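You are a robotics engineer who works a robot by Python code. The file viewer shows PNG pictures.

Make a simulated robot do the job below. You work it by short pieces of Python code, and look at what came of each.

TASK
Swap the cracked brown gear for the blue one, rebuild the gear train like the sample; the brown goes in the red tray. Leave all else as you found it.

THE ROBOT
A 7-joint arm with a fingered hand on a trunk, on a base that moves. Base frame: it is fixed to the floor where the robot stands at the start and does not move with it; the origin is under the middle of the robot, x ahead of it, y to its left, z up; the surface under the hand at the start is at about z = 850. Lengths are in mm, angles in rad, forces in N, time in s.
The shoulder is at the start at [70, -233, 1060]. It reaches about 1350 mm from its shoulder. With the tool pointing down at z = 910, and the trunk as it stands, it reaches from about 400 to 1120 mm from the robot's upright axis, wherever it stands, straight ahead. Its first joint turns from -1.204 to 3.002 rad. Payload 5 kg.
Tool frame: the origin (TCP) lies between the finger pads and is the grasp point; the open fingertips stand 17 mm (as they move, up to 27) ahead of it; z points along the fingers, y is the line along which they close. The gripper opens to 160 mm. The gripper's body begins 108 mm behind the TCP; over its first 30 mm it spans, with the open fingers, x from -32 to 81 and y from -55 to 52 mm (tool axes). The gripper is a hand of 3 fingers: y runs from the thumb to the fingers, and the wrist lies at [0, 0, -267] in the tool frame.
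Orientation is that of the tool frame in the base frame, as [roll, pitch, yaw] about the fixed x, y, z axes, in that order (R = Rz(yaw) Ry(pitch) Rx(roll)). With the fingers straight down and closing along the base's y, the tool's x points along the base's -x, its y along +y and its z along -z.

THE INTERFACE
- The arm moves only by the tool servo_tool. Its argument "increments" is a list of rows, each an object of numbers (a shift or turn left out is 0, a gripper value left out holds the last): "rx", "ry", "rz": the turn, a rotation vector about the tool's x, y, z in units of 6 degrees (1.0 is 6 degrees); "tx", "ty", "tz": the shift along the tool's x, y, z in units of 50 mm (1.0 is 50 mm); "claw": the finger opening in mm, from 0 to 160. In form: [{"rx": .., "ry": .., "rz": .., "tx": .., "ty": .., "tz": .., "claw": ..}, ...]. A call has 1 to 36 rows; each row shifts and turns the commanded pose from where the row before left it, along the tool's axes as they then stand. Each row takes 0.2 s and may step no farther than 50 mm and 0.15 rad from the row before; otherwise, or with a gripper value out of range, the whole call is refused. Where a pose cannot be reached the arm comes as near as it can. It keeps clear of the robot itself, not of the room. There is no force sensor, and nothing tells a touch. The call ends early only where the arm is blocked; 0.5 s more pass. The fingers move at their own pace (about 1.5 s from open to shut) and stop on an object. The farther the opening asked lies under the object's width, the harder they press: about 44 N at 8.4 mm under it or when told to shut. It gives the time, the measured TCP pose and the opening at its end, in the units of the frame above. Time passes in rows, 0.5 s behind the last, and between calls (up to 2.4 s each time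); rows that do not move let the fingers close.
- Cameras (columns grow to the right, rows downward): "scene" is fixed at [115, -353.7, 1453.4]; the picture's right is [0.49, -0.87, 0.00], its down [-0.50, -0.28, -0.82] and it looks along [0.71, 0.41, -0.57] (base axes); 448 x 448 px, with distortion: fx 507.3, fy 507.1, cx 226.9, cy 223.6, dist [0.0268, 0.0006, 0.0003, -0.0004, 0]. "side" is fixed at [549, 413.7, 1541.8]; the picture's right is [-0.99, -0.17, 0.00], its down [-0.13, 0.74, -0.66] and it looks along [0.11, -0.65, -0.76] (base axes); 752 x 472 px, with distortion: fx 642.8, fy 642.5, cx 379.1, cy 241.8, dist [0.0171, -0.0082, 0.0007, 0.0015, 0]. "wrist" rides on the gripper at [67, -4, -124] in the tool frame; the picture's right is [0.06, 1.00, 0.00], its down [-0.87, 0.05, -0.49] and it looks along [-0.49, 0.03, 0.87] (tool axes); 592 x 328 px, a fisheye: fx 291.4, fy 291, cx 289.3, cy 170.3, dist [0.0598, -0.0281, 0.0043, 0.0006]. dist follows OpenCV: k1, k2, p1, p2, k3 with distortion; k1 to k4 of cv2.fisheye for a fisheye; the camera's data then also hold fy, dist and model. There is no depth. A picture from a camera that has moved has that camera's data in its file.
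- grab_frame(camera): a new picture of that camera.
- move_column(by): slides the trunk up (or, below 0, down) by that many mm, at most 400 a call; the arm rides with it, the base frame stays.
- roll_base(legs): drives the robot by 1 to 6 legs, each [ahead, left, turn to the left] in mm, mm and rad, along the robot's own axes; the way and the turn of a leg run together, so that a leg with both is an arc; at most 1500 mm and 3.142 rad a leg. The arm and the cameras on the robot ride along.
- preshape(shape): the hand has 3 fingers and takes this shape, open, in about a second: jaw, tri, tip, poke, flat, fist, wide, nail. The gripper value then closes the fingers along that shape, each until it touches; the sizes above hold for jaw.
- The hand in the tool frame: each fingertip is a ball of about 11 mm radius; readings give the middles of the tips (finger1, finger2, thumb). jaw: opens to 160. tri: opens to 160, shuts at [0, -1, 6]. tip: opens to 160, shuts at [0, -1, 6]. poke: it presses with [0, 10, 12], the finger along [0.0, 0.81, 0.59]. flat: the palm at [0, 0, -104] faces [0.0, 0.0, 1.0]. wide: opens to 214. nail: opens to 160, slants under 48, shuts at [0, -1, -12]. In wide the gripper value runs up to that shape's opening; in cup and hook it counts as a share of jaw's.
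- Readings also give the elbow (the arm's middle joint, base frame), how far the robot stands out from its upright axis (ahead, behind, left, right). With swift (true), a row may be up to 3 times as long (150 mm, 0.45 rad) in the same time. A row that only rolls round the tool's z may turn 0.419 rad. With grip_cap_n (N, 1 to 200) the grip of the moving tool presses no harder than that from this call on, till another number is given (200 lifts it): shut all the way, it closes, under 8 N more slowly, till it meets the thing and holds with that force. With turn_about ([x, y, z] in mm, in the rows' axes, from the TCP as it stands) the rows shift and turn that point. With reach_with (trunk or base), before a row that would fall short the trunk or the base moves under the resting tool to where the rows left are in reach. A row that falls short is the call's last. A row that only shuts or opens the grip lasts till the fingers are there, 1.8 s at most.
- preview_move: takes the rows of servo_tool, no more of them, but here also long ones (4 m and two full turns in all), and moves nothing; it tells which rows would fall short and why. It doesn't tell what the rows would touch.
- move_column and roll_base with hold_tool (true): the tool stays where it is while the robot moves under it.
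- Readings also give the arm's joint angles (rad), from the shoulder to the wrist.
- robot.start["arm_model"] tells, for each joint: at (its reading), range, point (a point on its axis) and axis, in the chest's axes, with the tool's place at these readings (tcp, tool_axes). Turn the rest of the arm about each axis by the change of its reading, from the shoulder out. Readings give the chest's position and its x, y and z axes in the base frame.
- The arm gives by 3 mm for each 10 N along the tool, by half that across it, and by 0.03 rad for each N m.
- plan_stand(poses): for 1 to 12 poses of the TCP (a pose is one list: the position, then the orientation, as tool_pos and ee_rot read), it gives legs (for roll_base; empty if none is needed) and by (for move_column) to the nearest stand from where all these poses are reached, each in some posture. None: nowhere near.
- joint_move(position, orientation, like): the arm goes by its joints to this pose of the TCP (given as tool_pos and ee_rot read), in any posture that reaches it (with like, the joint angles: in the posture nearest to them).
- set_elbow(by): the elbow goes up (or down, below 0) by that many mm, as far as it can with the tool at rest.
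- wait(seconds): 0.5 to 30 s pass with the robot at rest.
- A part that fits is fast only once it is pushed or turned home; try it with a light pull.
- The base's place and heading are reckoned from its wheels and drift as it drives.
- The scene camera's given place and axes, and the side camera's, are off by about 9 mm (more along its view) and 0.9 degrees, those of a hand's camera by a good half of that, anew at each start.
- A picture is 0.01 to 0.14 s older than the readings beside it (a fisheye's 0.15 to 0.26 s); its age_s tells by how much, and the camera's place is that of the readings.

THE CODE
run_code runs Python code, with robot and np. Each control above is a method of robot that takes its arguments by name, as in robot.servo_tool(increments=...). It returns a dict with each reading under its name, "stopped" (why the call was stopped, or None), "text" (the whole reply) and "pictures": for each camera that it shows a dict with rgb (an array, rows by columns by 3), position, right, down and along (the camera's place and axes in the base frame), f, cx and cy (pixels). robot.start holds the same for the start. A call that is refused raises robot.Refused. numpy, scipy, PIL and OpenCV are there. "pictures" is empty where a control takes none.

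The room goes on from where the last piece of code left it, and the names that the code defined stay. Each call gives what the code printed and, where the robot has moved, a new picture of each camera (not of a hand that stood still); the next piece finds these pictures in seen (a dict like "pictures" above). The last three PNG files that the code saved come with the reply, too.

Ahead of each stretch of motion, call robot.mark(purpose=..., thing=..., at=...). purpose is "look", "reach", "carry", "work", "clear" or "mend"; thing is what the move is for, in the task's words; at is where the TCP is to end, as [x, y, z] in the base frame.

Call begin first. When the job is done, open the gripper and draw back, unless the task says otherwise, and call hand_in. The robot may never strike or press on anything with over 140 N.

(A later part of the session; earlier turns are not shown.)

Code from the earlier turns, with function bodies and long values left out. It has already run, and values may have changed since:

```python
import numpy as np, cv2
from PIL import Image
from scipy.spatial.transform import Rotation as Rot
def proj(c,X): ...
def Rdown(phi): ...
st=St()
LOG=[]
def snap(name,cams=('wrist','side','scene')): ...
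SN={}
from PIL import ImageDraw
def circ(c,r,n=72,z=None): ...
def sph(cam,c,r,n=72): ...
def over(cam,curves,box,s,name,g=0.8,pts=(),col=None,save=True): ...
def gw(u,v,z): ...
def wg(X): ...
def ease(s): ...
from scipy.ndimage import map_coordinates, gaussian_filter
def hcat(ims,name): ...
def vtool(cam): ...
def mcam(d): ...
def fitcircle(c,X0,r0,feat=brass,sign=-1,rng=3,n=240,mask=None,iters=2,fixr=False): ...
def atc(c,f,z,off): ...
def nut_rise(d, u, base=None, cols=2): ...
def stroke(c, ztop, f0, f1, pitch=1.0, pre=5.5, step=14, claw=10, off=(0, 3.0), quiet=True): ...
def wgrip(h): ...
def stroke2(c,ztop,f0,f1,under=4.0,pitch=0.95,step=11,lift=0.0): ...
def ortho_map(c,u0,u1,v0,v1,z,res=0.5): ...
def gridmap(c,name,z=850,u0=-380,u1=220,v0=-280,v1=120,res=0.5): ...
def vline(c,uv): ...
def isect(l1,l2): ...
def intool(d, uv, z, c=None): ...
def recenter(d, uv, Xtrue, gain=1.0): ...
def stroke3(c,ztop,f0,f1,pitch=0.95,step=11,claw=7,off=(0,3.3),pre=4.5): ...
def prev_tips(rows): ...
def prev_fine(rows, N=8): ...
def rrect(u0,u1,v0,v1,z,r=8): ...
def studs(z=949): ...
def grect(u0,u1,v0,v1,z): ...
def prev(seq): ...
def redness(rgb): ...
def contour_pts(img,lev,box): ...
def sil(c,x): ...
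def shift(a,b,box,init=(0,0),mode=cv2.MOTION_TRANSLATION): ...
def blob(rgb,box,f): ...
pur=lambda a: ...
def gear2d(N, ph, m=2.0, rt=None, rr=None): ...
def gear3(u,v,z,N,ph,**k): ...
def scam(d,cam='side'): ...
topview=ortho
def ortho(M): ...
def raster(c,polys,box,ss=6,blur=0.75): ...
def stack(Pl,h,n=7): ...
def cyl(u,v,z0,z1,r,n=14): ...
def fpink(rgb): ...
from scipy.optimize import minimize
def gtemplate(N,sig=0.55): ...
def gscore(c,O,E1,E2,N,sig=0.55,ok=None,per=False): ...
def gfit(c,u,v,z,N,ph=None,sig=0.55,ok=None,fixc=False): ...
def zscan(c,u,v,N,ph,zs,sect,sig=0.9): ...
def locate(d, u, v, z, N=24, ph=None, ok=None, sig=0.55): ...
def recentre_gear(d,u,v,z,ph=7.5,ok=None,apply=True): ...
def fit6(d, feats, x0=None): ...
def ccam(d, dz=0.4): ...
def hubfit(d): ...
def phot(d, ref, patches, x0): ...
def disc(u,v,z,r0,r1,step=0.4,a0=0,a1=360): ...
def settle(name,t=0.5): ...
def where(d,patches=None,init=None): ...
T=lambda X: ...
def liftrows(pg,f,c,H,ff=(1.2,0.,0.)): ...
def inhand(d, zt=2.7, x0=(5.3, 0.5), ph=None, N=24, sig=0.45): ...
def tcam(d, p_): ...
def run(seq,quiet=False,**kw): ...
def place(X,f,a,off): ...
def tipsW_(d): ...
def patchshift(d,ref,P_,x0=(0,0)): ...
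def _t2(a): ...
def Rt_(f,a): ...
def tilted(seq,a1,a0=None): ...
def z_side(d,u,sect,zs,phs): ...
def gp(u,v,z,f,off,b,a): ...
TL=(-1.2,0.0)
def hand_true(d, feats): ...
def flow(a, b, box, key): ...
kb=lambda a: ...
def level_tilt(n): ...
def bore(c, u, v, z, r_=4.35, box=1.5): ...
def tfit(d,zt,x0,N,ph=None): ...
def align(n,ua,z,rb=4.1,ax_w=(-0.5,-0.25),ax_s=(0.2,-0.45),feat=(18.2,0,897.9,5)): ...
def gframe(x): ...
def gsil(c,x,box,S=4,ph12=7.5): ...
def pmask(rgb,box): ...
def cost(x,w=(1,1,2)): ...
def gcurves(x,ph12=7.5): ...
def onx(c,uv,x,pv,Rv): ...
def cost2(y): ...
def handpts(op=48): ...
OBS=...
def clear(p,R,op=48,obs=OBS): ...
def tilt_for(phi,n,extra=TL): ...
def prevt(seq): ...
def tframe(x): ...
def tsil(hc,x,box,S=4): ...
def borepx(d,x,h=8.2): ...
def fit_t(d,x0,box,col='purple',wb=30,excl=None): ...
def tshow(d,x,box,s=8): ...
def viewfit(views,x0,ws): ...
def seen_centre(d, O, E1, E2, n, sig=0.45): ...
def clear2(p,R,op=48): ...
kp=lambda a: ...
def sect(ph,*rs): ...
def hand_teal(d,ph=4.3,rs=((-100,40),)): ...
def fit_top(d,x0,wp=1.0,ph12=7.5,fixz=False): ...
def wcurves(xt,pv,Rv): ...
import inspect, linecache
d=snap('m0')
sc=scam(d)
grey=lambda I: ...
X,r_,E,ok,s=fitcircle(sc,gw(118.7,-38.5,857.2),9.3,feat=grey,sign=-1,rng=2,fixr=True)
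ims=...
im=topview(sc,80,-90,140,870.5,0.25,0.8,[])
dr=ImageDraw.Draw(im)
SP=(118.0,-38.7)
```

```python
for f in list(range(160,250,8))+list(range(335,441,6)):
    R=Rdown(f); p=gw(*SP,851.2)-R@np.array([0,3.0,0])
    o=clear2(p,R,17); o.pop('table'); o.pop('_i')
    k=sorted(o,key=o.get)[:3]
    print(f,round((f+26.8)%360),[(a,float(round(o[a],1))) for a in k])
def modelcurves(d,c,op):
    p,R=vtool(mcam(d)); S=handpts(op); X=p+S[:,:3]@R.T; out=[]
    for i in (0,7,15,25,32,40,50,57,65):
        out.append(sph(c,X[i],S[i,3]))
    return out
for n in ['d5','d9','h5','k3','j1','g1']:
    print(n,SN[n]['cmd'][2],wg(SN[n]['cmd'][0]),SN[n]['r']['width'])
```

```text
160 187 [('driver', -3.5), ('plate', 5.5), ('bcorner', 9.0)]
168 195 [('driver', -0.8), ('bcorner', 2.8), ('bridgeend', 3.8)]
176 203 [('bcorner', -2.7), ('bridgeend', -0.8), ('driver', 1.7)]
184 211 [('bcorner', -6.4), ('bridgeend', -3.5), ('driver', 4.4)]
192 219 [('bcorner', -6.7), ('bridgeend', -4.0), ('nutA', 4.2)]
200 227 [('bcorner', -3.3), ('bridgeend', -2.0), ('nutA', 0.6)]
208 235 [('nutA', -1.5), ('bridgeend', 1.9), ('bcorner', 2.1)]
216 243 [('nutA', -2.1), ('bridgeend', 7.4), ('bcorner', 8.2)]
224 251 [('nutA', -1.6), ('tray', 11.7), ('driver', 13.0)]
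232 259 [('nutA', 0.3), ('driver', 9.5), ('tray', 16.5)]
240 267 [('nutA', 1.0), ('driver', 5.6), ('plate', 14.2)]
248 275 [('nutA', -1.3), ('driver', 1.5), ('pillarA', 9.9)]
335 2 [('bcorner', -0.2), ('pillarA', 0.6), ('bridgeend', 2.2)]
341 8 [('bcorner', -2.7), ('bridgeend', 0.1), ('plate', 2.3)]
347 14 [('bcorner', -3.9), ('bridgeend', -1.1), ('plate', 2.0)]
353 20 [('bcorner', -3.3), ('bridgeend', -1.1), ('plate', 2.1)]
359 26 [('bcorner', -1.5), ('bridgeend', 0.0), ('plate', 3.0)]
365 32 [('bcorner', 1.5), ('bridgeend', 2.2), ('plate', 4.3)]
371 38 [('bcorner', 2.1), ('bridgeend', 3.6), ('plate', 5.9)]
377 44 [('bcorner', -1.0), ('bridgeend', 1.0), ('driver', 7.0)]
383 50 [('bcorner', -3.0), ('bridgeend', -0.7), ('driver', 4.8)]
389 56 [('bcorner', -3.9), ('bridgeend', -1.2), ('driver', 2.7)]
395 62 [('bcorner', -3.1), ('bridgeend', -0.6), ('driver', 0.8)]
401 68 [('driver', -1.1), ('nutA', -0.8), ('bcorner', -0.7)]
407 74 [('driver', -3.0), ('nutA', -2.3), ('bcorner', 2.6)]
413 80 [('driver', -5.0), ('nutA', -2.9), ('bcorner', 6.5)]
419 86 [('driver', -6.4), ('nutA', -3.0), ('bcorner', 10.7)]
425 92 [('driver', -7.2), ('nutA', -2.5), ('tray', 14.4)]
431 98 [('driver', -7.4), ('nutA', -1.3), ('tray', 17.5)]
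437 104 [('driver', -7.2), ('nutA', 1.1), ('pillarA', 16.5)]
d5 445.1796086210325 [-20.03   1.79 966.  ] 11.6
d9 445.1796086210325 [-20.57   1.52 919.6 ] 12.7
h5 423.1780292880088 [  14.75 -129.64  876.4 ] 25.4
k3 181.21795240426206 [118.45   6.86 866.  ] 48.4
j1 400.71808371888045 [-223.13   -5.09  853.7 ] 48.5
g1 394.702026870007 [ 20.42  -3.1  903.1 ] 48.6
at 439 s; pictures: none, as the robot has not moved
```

```python
FS=369.2; OFFS=np.array([0,3.0,0])
pS=place(gw(*SP,851.2),FS,TL,OFFS)
pH=pS+[0,0,26]-np.array([0,0.3,0])
p0=st.p.copy()
from scipy.interpolate import BSpline
def spl(P,n,k=3,e=True):
    P=np.array(P,float); m=len(P); k=min(k,m-1); t=np.r_[[0]*k,np.linspace(0,1,m-k+1),[1]*k]
    b=BSpline(t,P,k); ss=np.linspace(0,1,400); Q=b(ss); L=np.r_[0,np.cumsum(np.linalg.norm(np.diff(Q,axis=0),axis=1))]
    s=np.arange(1,n+1)/n; s=ease(s) if e else s
    return np.array([b(np.interp(x*L[-1],L,ss)) for x in s])
P=[p0,p0+[0,0,22],gw(40,-12,975),gw(100,-36,972),pH+[0,0,60],pH+[0,0,25],pH]
Q=spl(P,12); seq=[]
cl=[47,47,47,41,35,29,23,19.5,16,16,16,16]
for i,q in enumerate(Q):
    s=ease((i+1-1)/8); seq.append((q,st.phi+(FS-st.phi)*s,cl[i]))
seq=tilted(seq,TL)
for row in seq:
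    o=clear2(row[0],Rt_(row[1],row[3]),row[2]+4); o.pop('_i'); k=sorted(o,key=o.get)[:2]
    print(np.round(wg(row[0]),1),round(row[1]),row[2],[(a,float(round(o[a],1))) for a in k])
print(prevt(seq))
```

```text
[ 23.2  -3.8 956.3] 385 47 [('crank', 12.5), ('axle2', 20.0)]
[ 28.9  -6.5 967.7] 384 47 [('crank', 24.6), ('studA', 27.8)]
[ 42.7 -12.6 972.6] 382 47 [('studA', 24.0), ('axle1', 34.8)]
[ 59.3 -19.6 973.2] 380 41 [('studA', 25.0), ('axle1', 38.7)]
[ 77.3 -26.6 971.5] 377 35 [('studA', 34.4), ('pillarA', 45.3)]
[ 95.4 -32.8 965.7] 375 29 [('studA', 35.1), ('pillarA', 42.1)]
[109.7 -36.2 952.3] 373 23 [('studA', 31.5), ('pillarA', 36.2)]
[116.8 -36.9 934.3] 371 19.5 [('pillarA', 27.8), ('studA', 31.3)]
[119.3 -37.  916.5] 369 16 [('pillarA', 24.9), ('studA', 31.9)]
[120.  -37.1 900.5] 369 16 [('pillarA', 25.3), ('studA', 32.3)]
[120.2 -37.1 887.1] 369 16 [('pillarA', 25.4), ('bcorner', 28.7)]
[120.2 -37.1 877.1] 369 16 [('bcorner', 19.8), ('bridgeend', 20.5)]
every row is in reach
fingertips at the last pose, as now bent (base frame): [[815.0, 76.0, 889.0], [785.0, 71.0, 890.0], [789.0, 143.0, 889.0]]
at 439 s; pictures: scene, wrist, side
```

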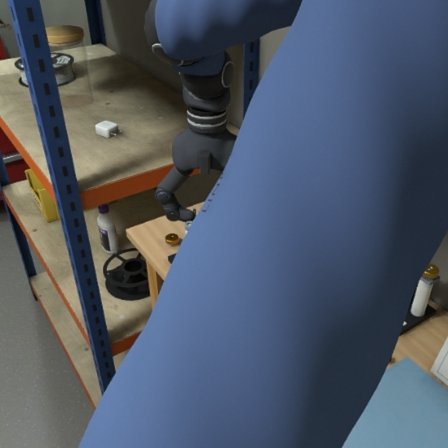

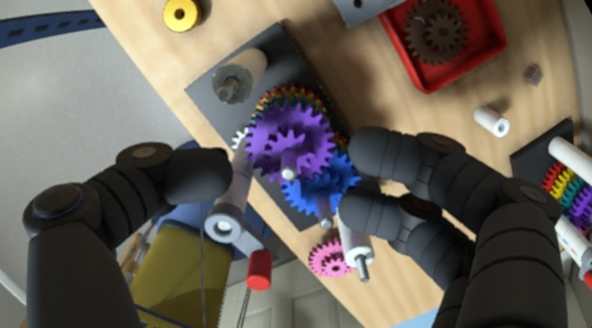

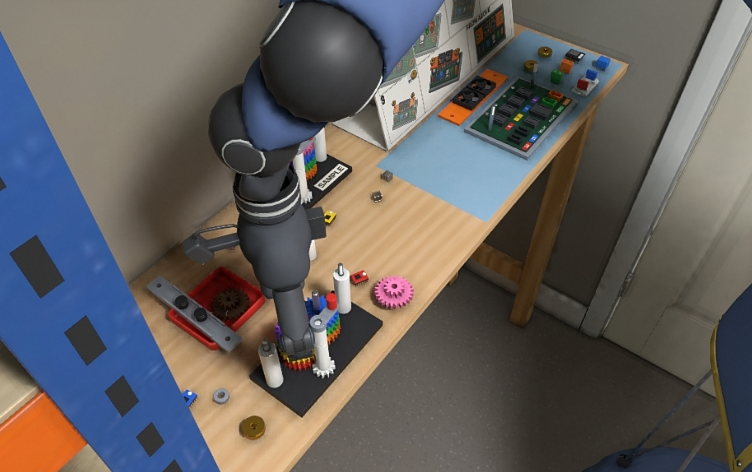

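```python
robot.mark(purpose='reach',thing='grey spacer ring',at=[float(x) for x in pS])
r=run(seq)
d=settle('m1')
c=mcam(d); sc=scam(d)
print('vtool',vtool(c)[0],vtool(c)[0]-st.p)
ring=lambda u,v,zt:[circ(gw(u,v,zt),9.3),circ(gw(u,v,zt-7.7),9.3),circ(gw(u,v,zt),4.35)]
over(c,ring(*SP,857.2),(200,60,400,260),5,'a.png',0.7)
over(sc,ring(*SP,857.2),(160,330,290,450),8,'b.png',0.7)
```

```text
t 442.1 stop None pos [796.1, 107.8, 877.2] d [-0.04  0.1   0.1 ] rot err(deg) [ 0.03 -0.05  0.19] w 15.2
   tips [[14.6, 18.0, -11.1], [-14.1, 17.7, -12.8], [-0.1, -18.9, -13.1]] q [2.251, 0.012, -2.253, 1.546, -0.941, 0.684, -1.789]
t 442.6 stop None pos [795.7, 107.9, 875.9] d [-0.44  0.2  -1.2 ] rot err(deg) [ 0.03 -0.05  0.19] w 14.8
   tips [[14.6, 18.0, -11.1], [-14.1, 17.7, -12.8], [-0.5, -19.5, -13.2]] q [2.251, 0.01, -2.251, 1.546, -0.941, 0.684, -1.789]
vtool [796.31 108.73 876.08] [ 0.17  1.04 -1.02]
at 443 s; pictures: scene, wrist, side, a.png, b.png
```

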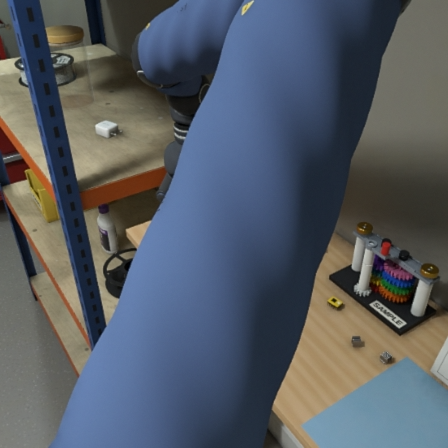

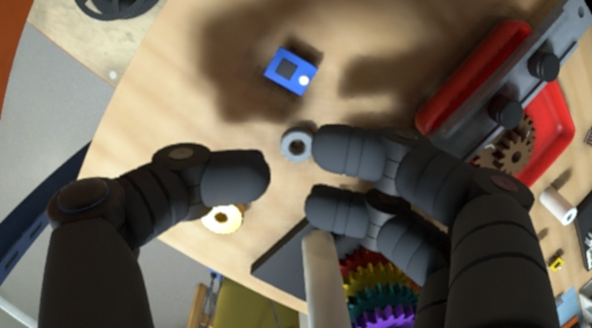

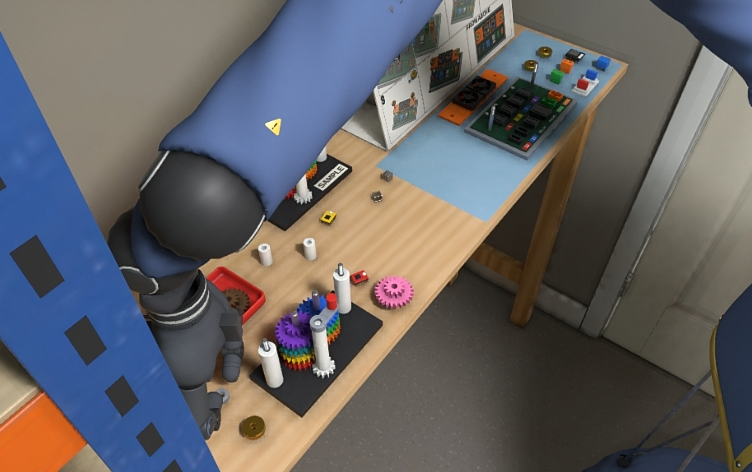

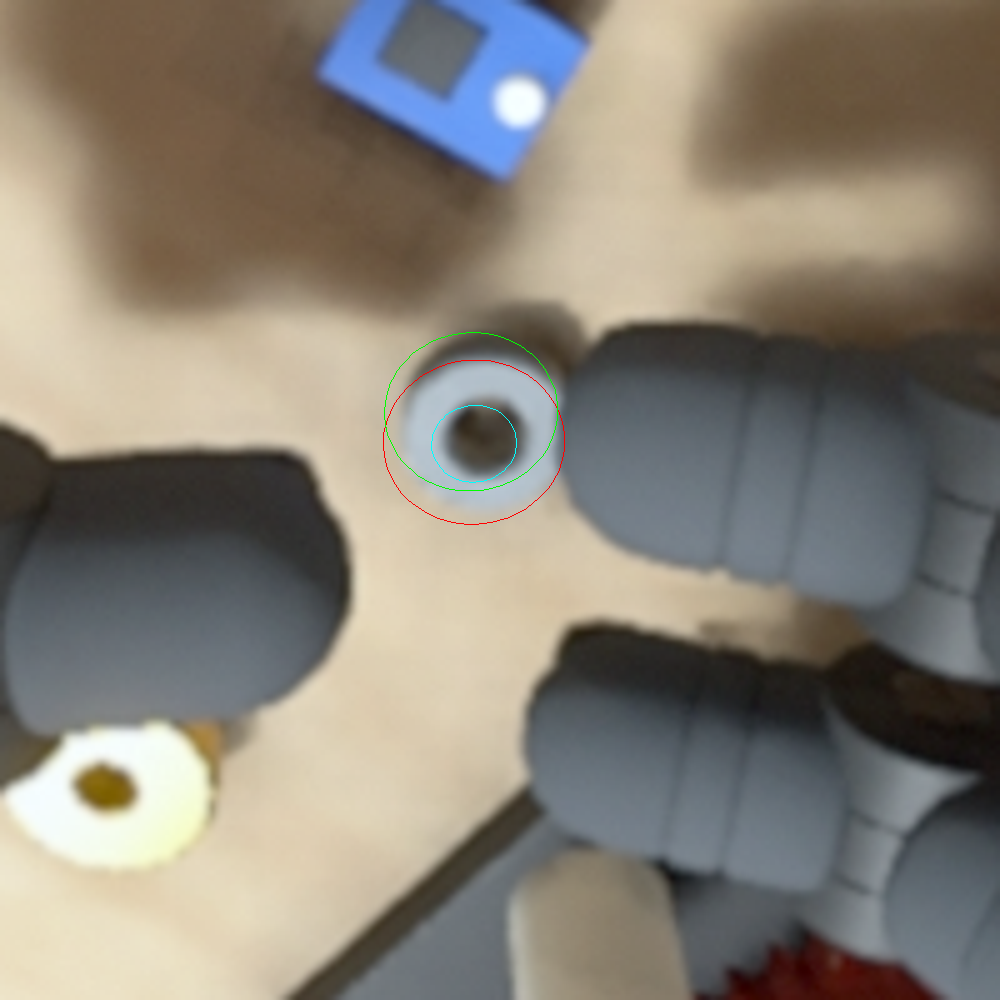

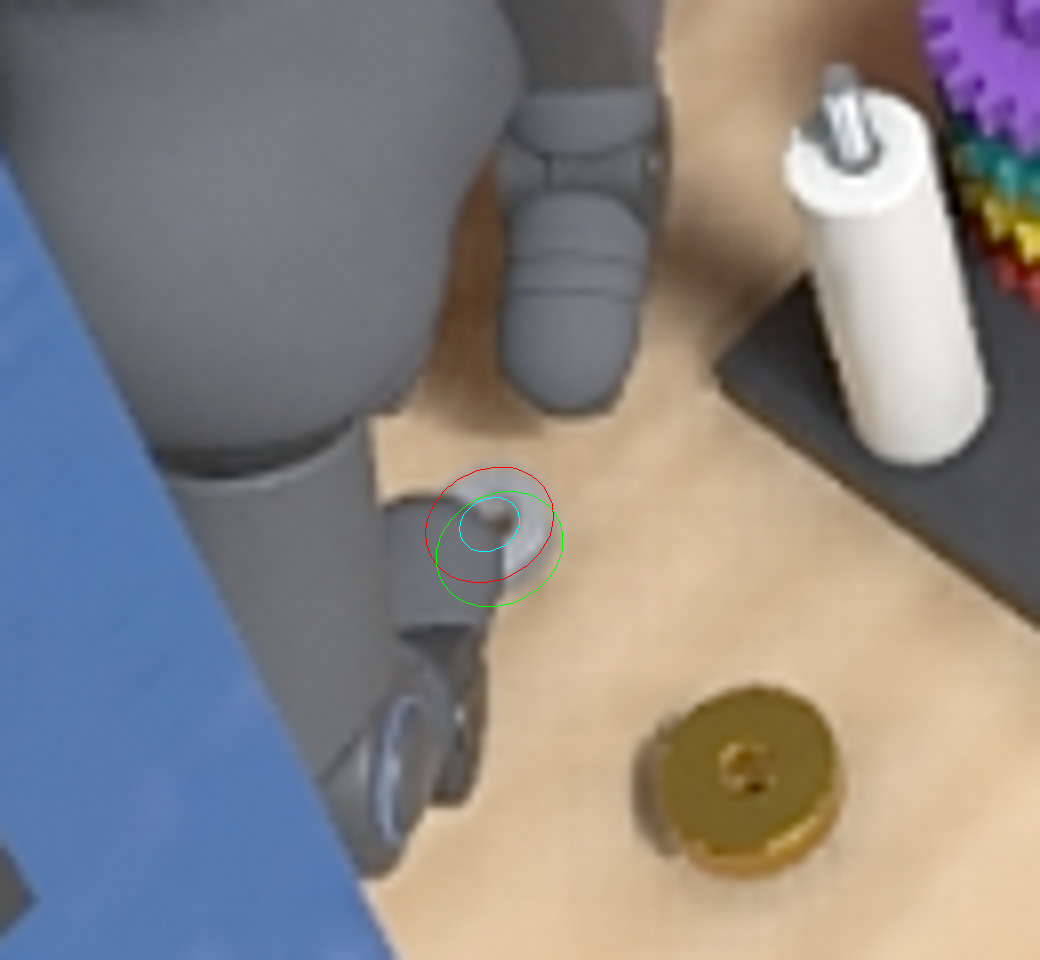

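```python
def totool(c,X):
    p,R=vtool(c); return (np.atleast_2d(X)-p)@R
b_,s_=bore(c,*SP,857.2,4.2,2.5); print('bore',b_,s_,totool(c,gw(*b_,857.2)))
X,r_,E,ok,s=fitcircle(c,gw(*b_,857.2),9,feat=grey,sign=-1,rng=3); print(wg(X),r_,totool(c,X))
p,R=vtool(c); T=p+np.array(d['r']['fingertips'])@R.T
im=over(c,[circ(X,r_),circ(X-[0,0,7.5],r_),circ(gw(*b_,857.2),4.2)]+[sph(c,t,11.2) for t in T],(240,105,360,235),8,'a.png',0.6)
print(wg(p),np.degrees(Rot.from_matrix(Rdown(st.phi).T@R).as_rotvec()))
# bridge corner as seen by the wrist camera
im=topview(c,85,-60,50,870.5,0.1,0.6,[circ(gw(62.3,-80.5,870.5),3.2),np.array([gw(52,-67,870.5),gw(76,-68,870.5),gw(75,-100,870.5)])]); im.save('b.png')
```

```text
bore [117.59 -39.96] 14.0 [[ 0.43  4.35 18.98]]
[117.84 -40.28 857.2 ] 8.722311589379585 [[ 0.84  4.34 18.98]]
[121.15 -36.78 876.08] [-1.2   0.12 -0.19]
at 443 s; pictures: a.png, b.png
```

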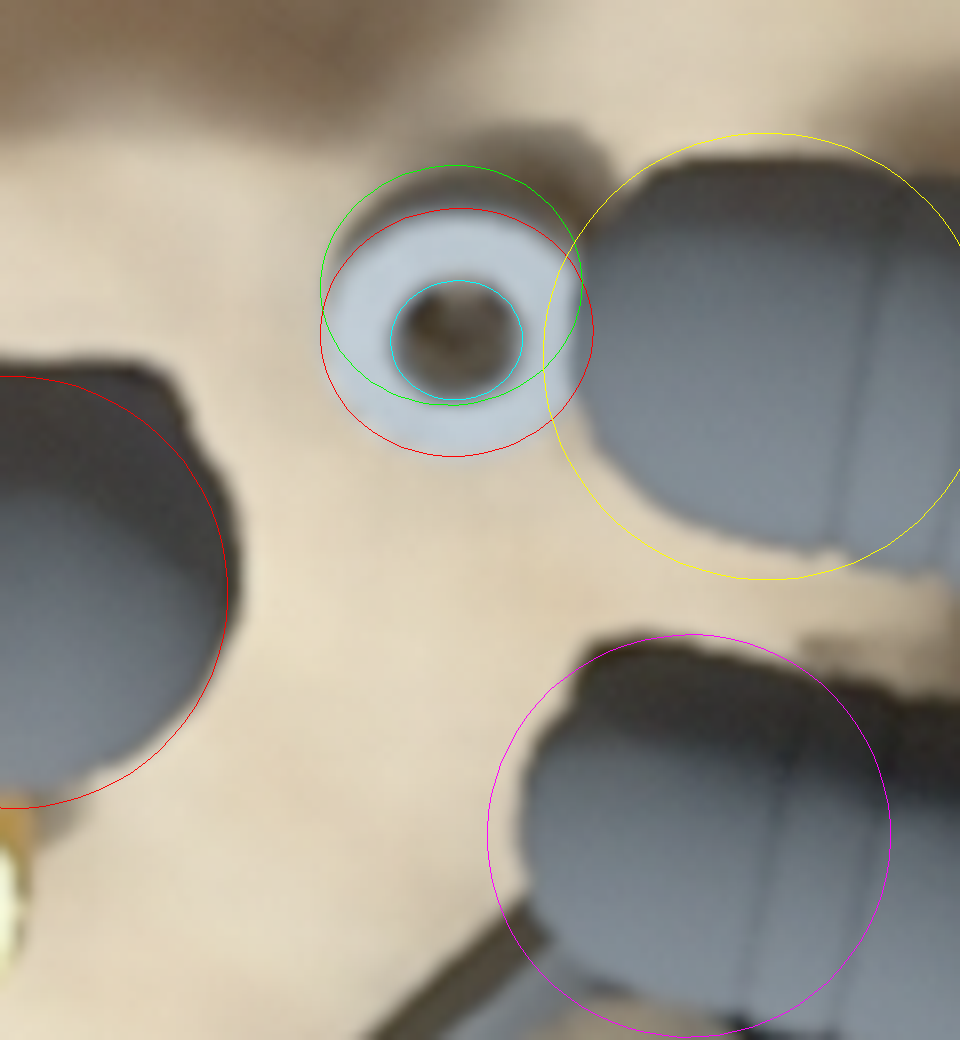

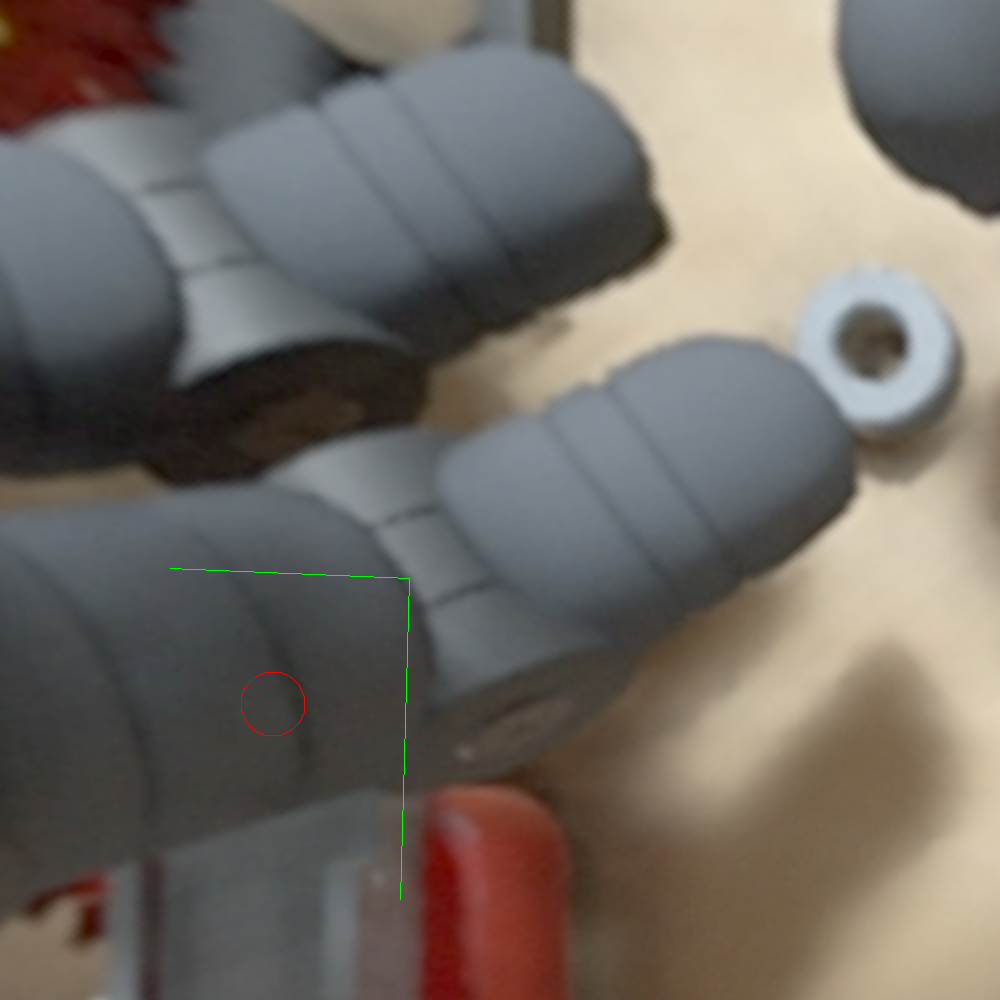

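```python
Rk=Rdown(st.phi)
pS=st.p+Rk@np.array([0.3,0.4,0]); pS[2]=851.6
seq=[(np.r_[pS[:2],z],FS,None) for z in (871,864,858,854,pS[2])]
r=run(seq)
d=settle('m2')
c=mcam(d); print('vtool',vtool(c)[0],vtool(c)[0]-st.p)
p,R=vtool(c); T=p+np.array(d['r']['fingertips'])@R.T
im=over(c,[circ(gw(117.7,-40.1,857.2),8.9),circ(gw(117.7,-40.1,857.2),4.2)]+[sph(c,t,10.2) for t in T],(230,110,370,240),7,'a.png',0.6)
Image.fromarray(d['wrist']['rgb']).resize((1184,656),Image.LANCZOS).save('b.png')
```

```text
t 443.9 stop None pos [795.1, 107.5, 850.9] d [-1.44  0.1  -0.7 ] rot err(deg) [ 0.09 -0.04  0.19] w 14.8
   tips [[14.6, 18.0, -11.1], [-14.1, 17.7, -12.8], [-0.5, -19.5, -13.2]] q [2.224, 0.012, -2.255, 1.559, -0.929, 0.649, -1.777]
t 444.4 stop None pos [795.2, 107.6, 851.1] d [-1.34  0.2  -0.5 ] rot err(deg) [ 0.09 -0.04  0.19] w 14.8
   tips [[14.6, 18.0, -11.1], [-14.1, 17.7, -12.8], [-0.5, -19.5, -13.2]] q [2.224, 0.012, -2.255, 1.559, -0.929, 0.649, -1.777]
vtool [794.39 109.77 851.96] [-2.15  2.37  0.36]
at 444 s; pictures: scene, wrist, side, a.png, b.png
```

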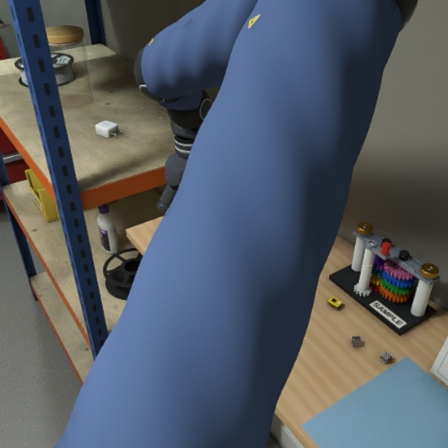

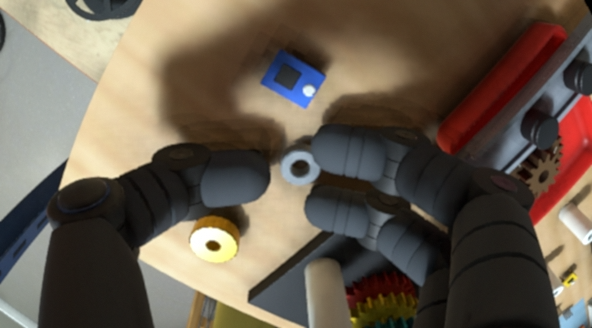

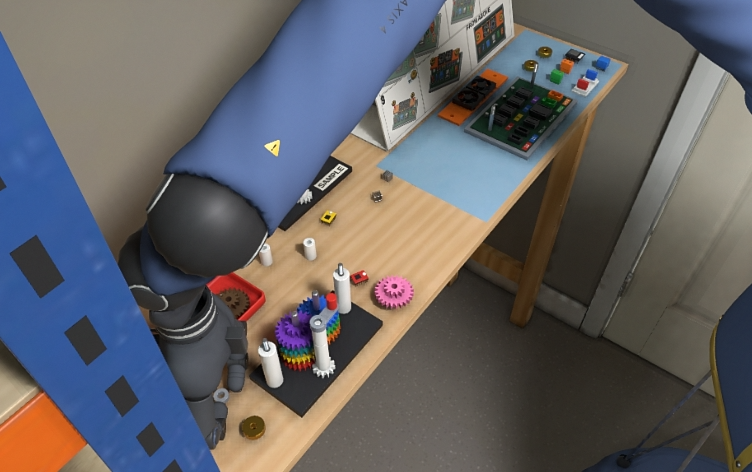

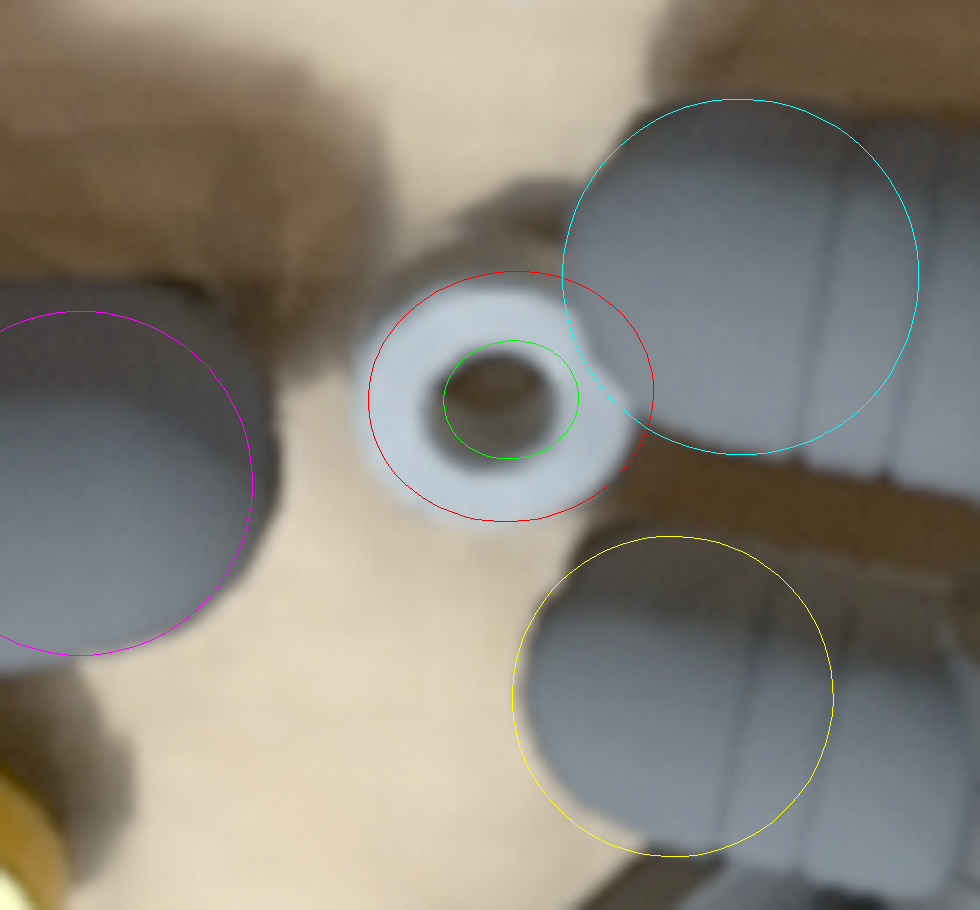

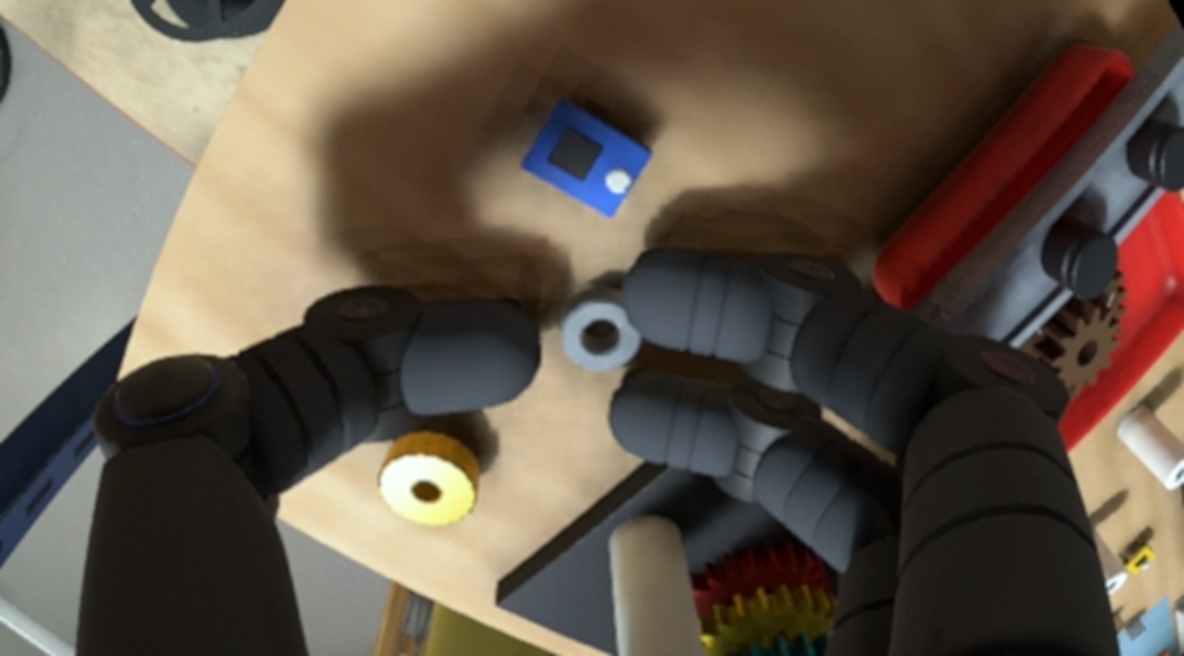

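```python
b_,s_=bore(c,117.7,-40.1,857.2,4.2,2.5); print('bore',b_,s_,totool(c,gw(*b_,857.2)))
c1=mcam(SN['m1'])
def flowfit(cA,cB,patches):
    # translation of camera B that best matches plane patches seen in A
    IA=gaussian_filter(cA['rgb'].astype(float),(0.7,0.7,0)); IB=gaussian_filter(cB['rgb'].astype(float),(0.7,0.7,0))
    def samp(I,c,P):
        q=proj(c,P); return np.stack([map_coordinates(I[...,k],[q[:,1],q[:,0]],order=1) for k in range(3)],1)
    A=[samp(IA,cA,P) for P in patches]
    def cost(x):
        cb=dict(cB,position=cB['position']+x); t=0
        for a,P in zip(A,patches):
            b=samp(IB,cb,P); a0=(a-a.mean(0)).ravel(); b0=(b-b.mean(0)).ravel(); t+=a0@b0/np.linalg.norm(a0)/np.linalg.norm(b0)
        return -t/len(patches)
    o=minimize(cost,np.zeros(3),method='Nelder-Mead',options=dict(initial_simplex=np.vstack([np.zeros(3),np.eye(3)]),xatol=.01)); return o.x,-o.fun
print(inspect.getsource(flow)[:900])
for cc,nm in ((c1,'m1'),(c,'m2')):
    print(nm,'nut',bore(cc,124.5,20,862.5,2.9,3))
print(wg(vtool(c1)[0]),wg(vtool(c)[0]))
sc=scam(d); T=p+np.array(d['r']['fingertips'])@R.T
over(sc,[circ(gw(*SP,857.2),8.9)]+[sph(sc,t,10.2) for t in T],(170,340,280,450),9,'a.png',0.7)
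```

```text
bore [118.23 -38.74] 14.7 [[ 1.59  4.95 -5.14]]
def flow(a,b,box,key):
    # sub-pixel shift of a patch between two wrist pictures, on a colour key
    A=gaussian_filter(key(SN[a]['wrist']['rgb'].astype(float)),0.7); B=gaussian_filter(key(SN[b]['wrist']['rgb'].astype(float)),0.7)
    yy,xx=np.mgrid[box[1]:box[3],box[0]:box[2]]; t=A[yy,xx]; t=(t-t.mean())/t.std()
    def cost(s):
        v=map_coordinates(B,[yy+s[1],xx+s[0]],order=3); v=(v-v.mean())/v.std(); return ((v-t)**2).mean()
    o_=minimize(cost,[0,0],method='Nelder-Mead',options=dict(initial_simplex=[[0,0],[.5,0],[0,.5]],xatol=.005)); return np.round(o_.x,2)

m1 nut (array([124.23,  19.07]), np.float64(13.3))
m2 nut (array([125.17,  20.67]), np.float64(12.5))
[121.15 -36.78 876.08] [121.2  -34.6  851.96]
at 444 s; pictures: a.png
```

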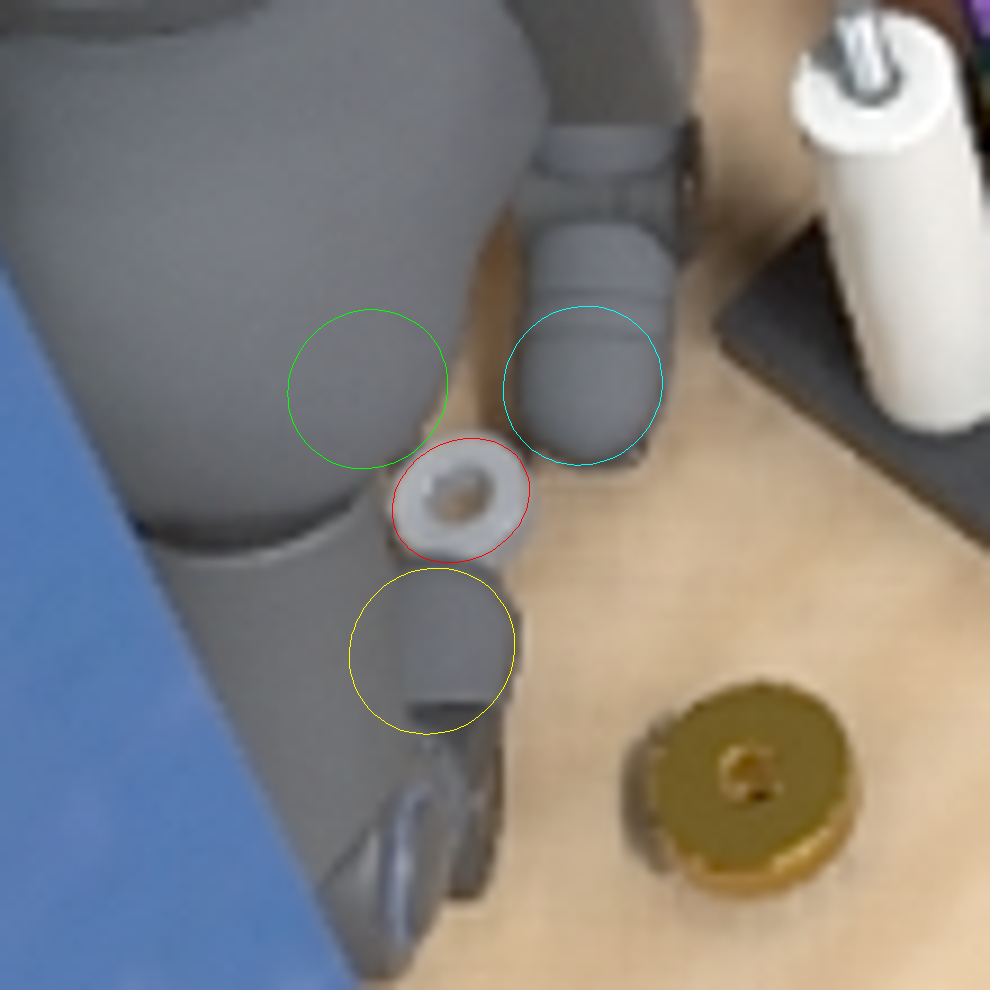

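```python
pS=st.p+Rk@np.array([1.4,0.3,0]); pS[2]=850.7
r=run([(pS+[0,0,0.6],FS,None),(pS,FS,None),(pS,FS,None)],quiet=True)
r=run([(pS,FS,0)],grip_cap_n=5)
d=settle('m3')
c=mcam(d); print('vtool',vtool(c)[0],vtool(c)[0]-st.p)
b_,s_=bore(c,118,-39,857.2,4.2,3.5); print('bore',b_,s_,totool(c,gw(*b_,857.2)))
p,R=vtool(c); T=p+np.array(d['r']['fingertips'])@R.T
im=over(c,[circ(gw(*b_,857.2),8.9)],(230,110,370,240),7,'a.png',0.6)
over(scam(d),[circ(gw(*SP,857.2),8.9)],(170,340,280,450),9,'b.png',0.7)
```

```text
t 446.4 stop None pos [797.9, 106.8, 851.4] d [-0.04 -0.5   0.7 ] rot err(deg) [ 0.09 -0.04  0.19] w 2.7
   tips [[15.2, 12.3, -11.9], [-15.1, 9.1, -11.6], [-0.1, -14.1, -12.7]] q [2.222, 0.012, -2.257, 1.555, -0.929, 0.649, -1.778]
t 446.9 stop None pos [796.3, 107.1, 850.7] d [-1.64 -0.2   0.  ] rot err(deg) [ 0.11 -0.16  0.19] w 1.4
   tips [[15.2, 11.4, -11.7], [-14.7, 8.7, -13.1], [0.2, -12.1, -13.3]] q [2.222, 0.01, -2.257, 1.553, -0.929, 0.651, -1.78]
vtool [797.59 109.5  851.72] [-0.35  2.2   1.02]
bore [120.39 -39.78] 5.3 [[ 0.62  3.04 -5.42]]
at 447 s; pictures: scene, wrist, side, a.png, b.png
```

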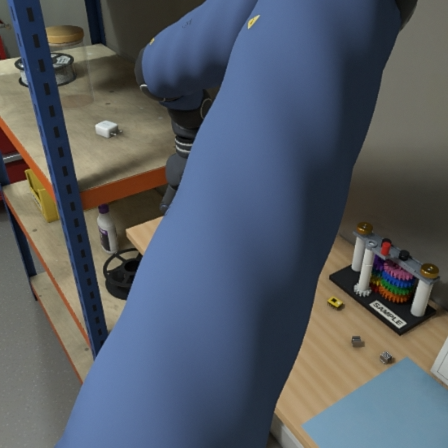

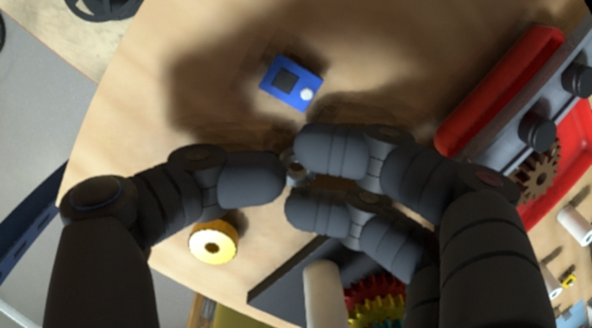

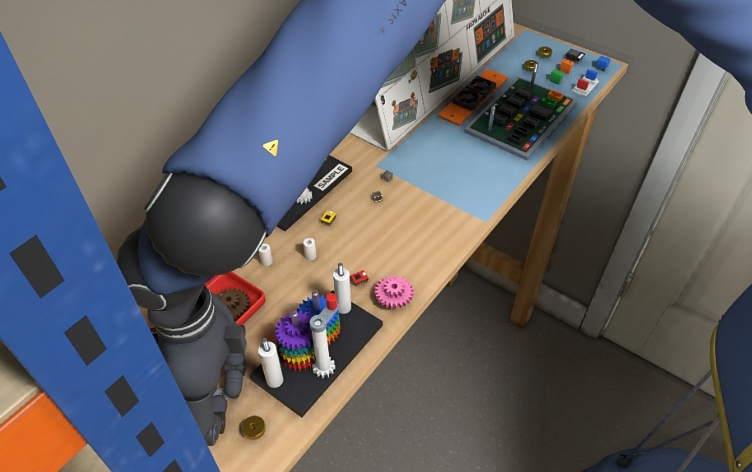

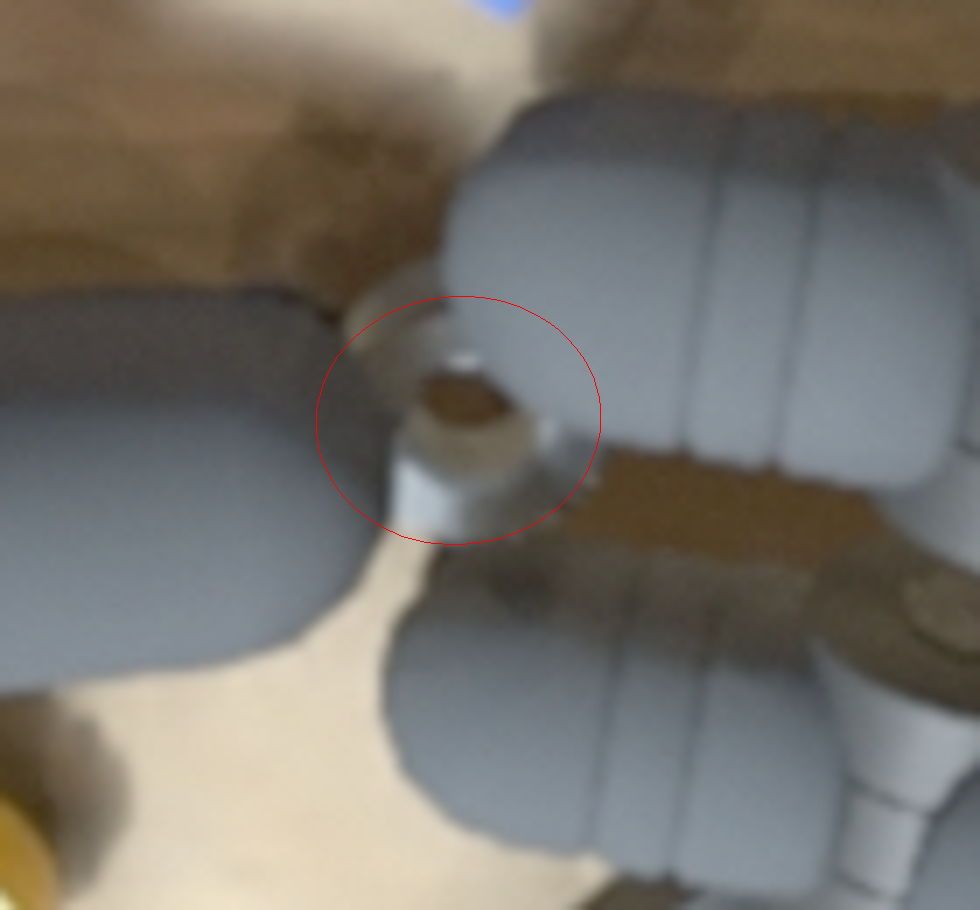

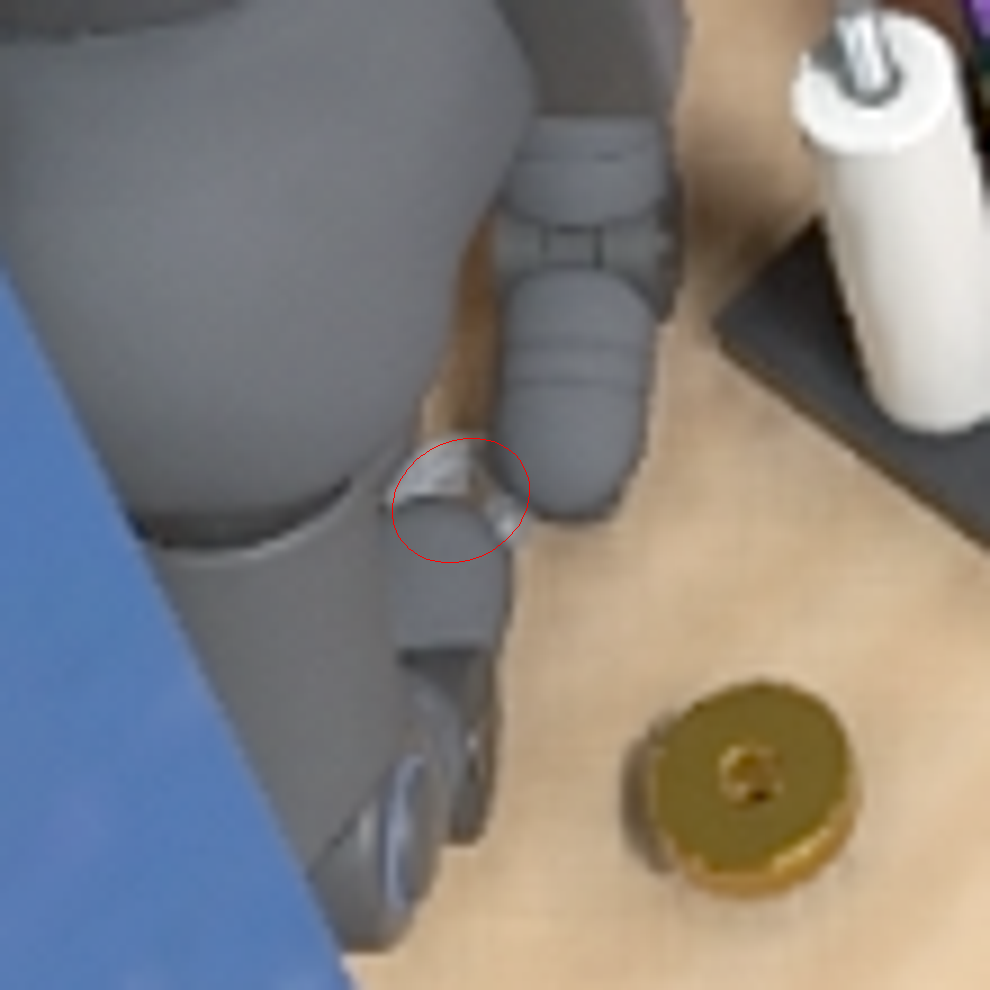

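```python
robot.mark(purpose='carry',thing='grey spacer ring',at=[float(x) for x in gw(18.2,0,932)])
r=run([(pS+[0.5,0,z],FS,None) for z in (3,9,17,24)])
d=settle('m4')
c=mcam(d); print('vtool',vtool(c)[0],vtool(c)[0]-st.p)
im=over(c,[],(230,110,370,240),7,'a.png',0.6)
over(scam(d),[circ(gw(*SP,857.2),8.9)],(170,340,280,450),9,'b.png',0.7)
```

```text
t 448.2 stop None pos [797.7, 105.8, 875.2] d [-0.74 -1.5   0.5 ] rot err(deg) [ 0.09 -0.04  0.19] w 0.2
   tips [[15.6, 7.9, -12.9], [-14.7, 7.7, -13.9], [0.5, -9.4, -15.1]] q [2.248, 0.014, -2.251, 1.546, -0.944, 0.681, -1.792]
t 448.7 stop None pos [797.6, 107.5, 873.5] d [-0.84  0.2  -1.2 ] rot err(deg) [ 0.03 -0.05  0.19] w 0.2
   tips [[14.9, 6.2, -12.4], [-15.6, 6.7, -13.2], [0.1, -8.1, -14.7]] q [2.248, 0.012, -2.251, 1.545, -0.944, 0.681, -1.792]
vtool [797.01 107.99 875.57] [-1.43  0.69  0.87]
at 449 s; pictures: scene, wrist, side, a.png, b.png
```

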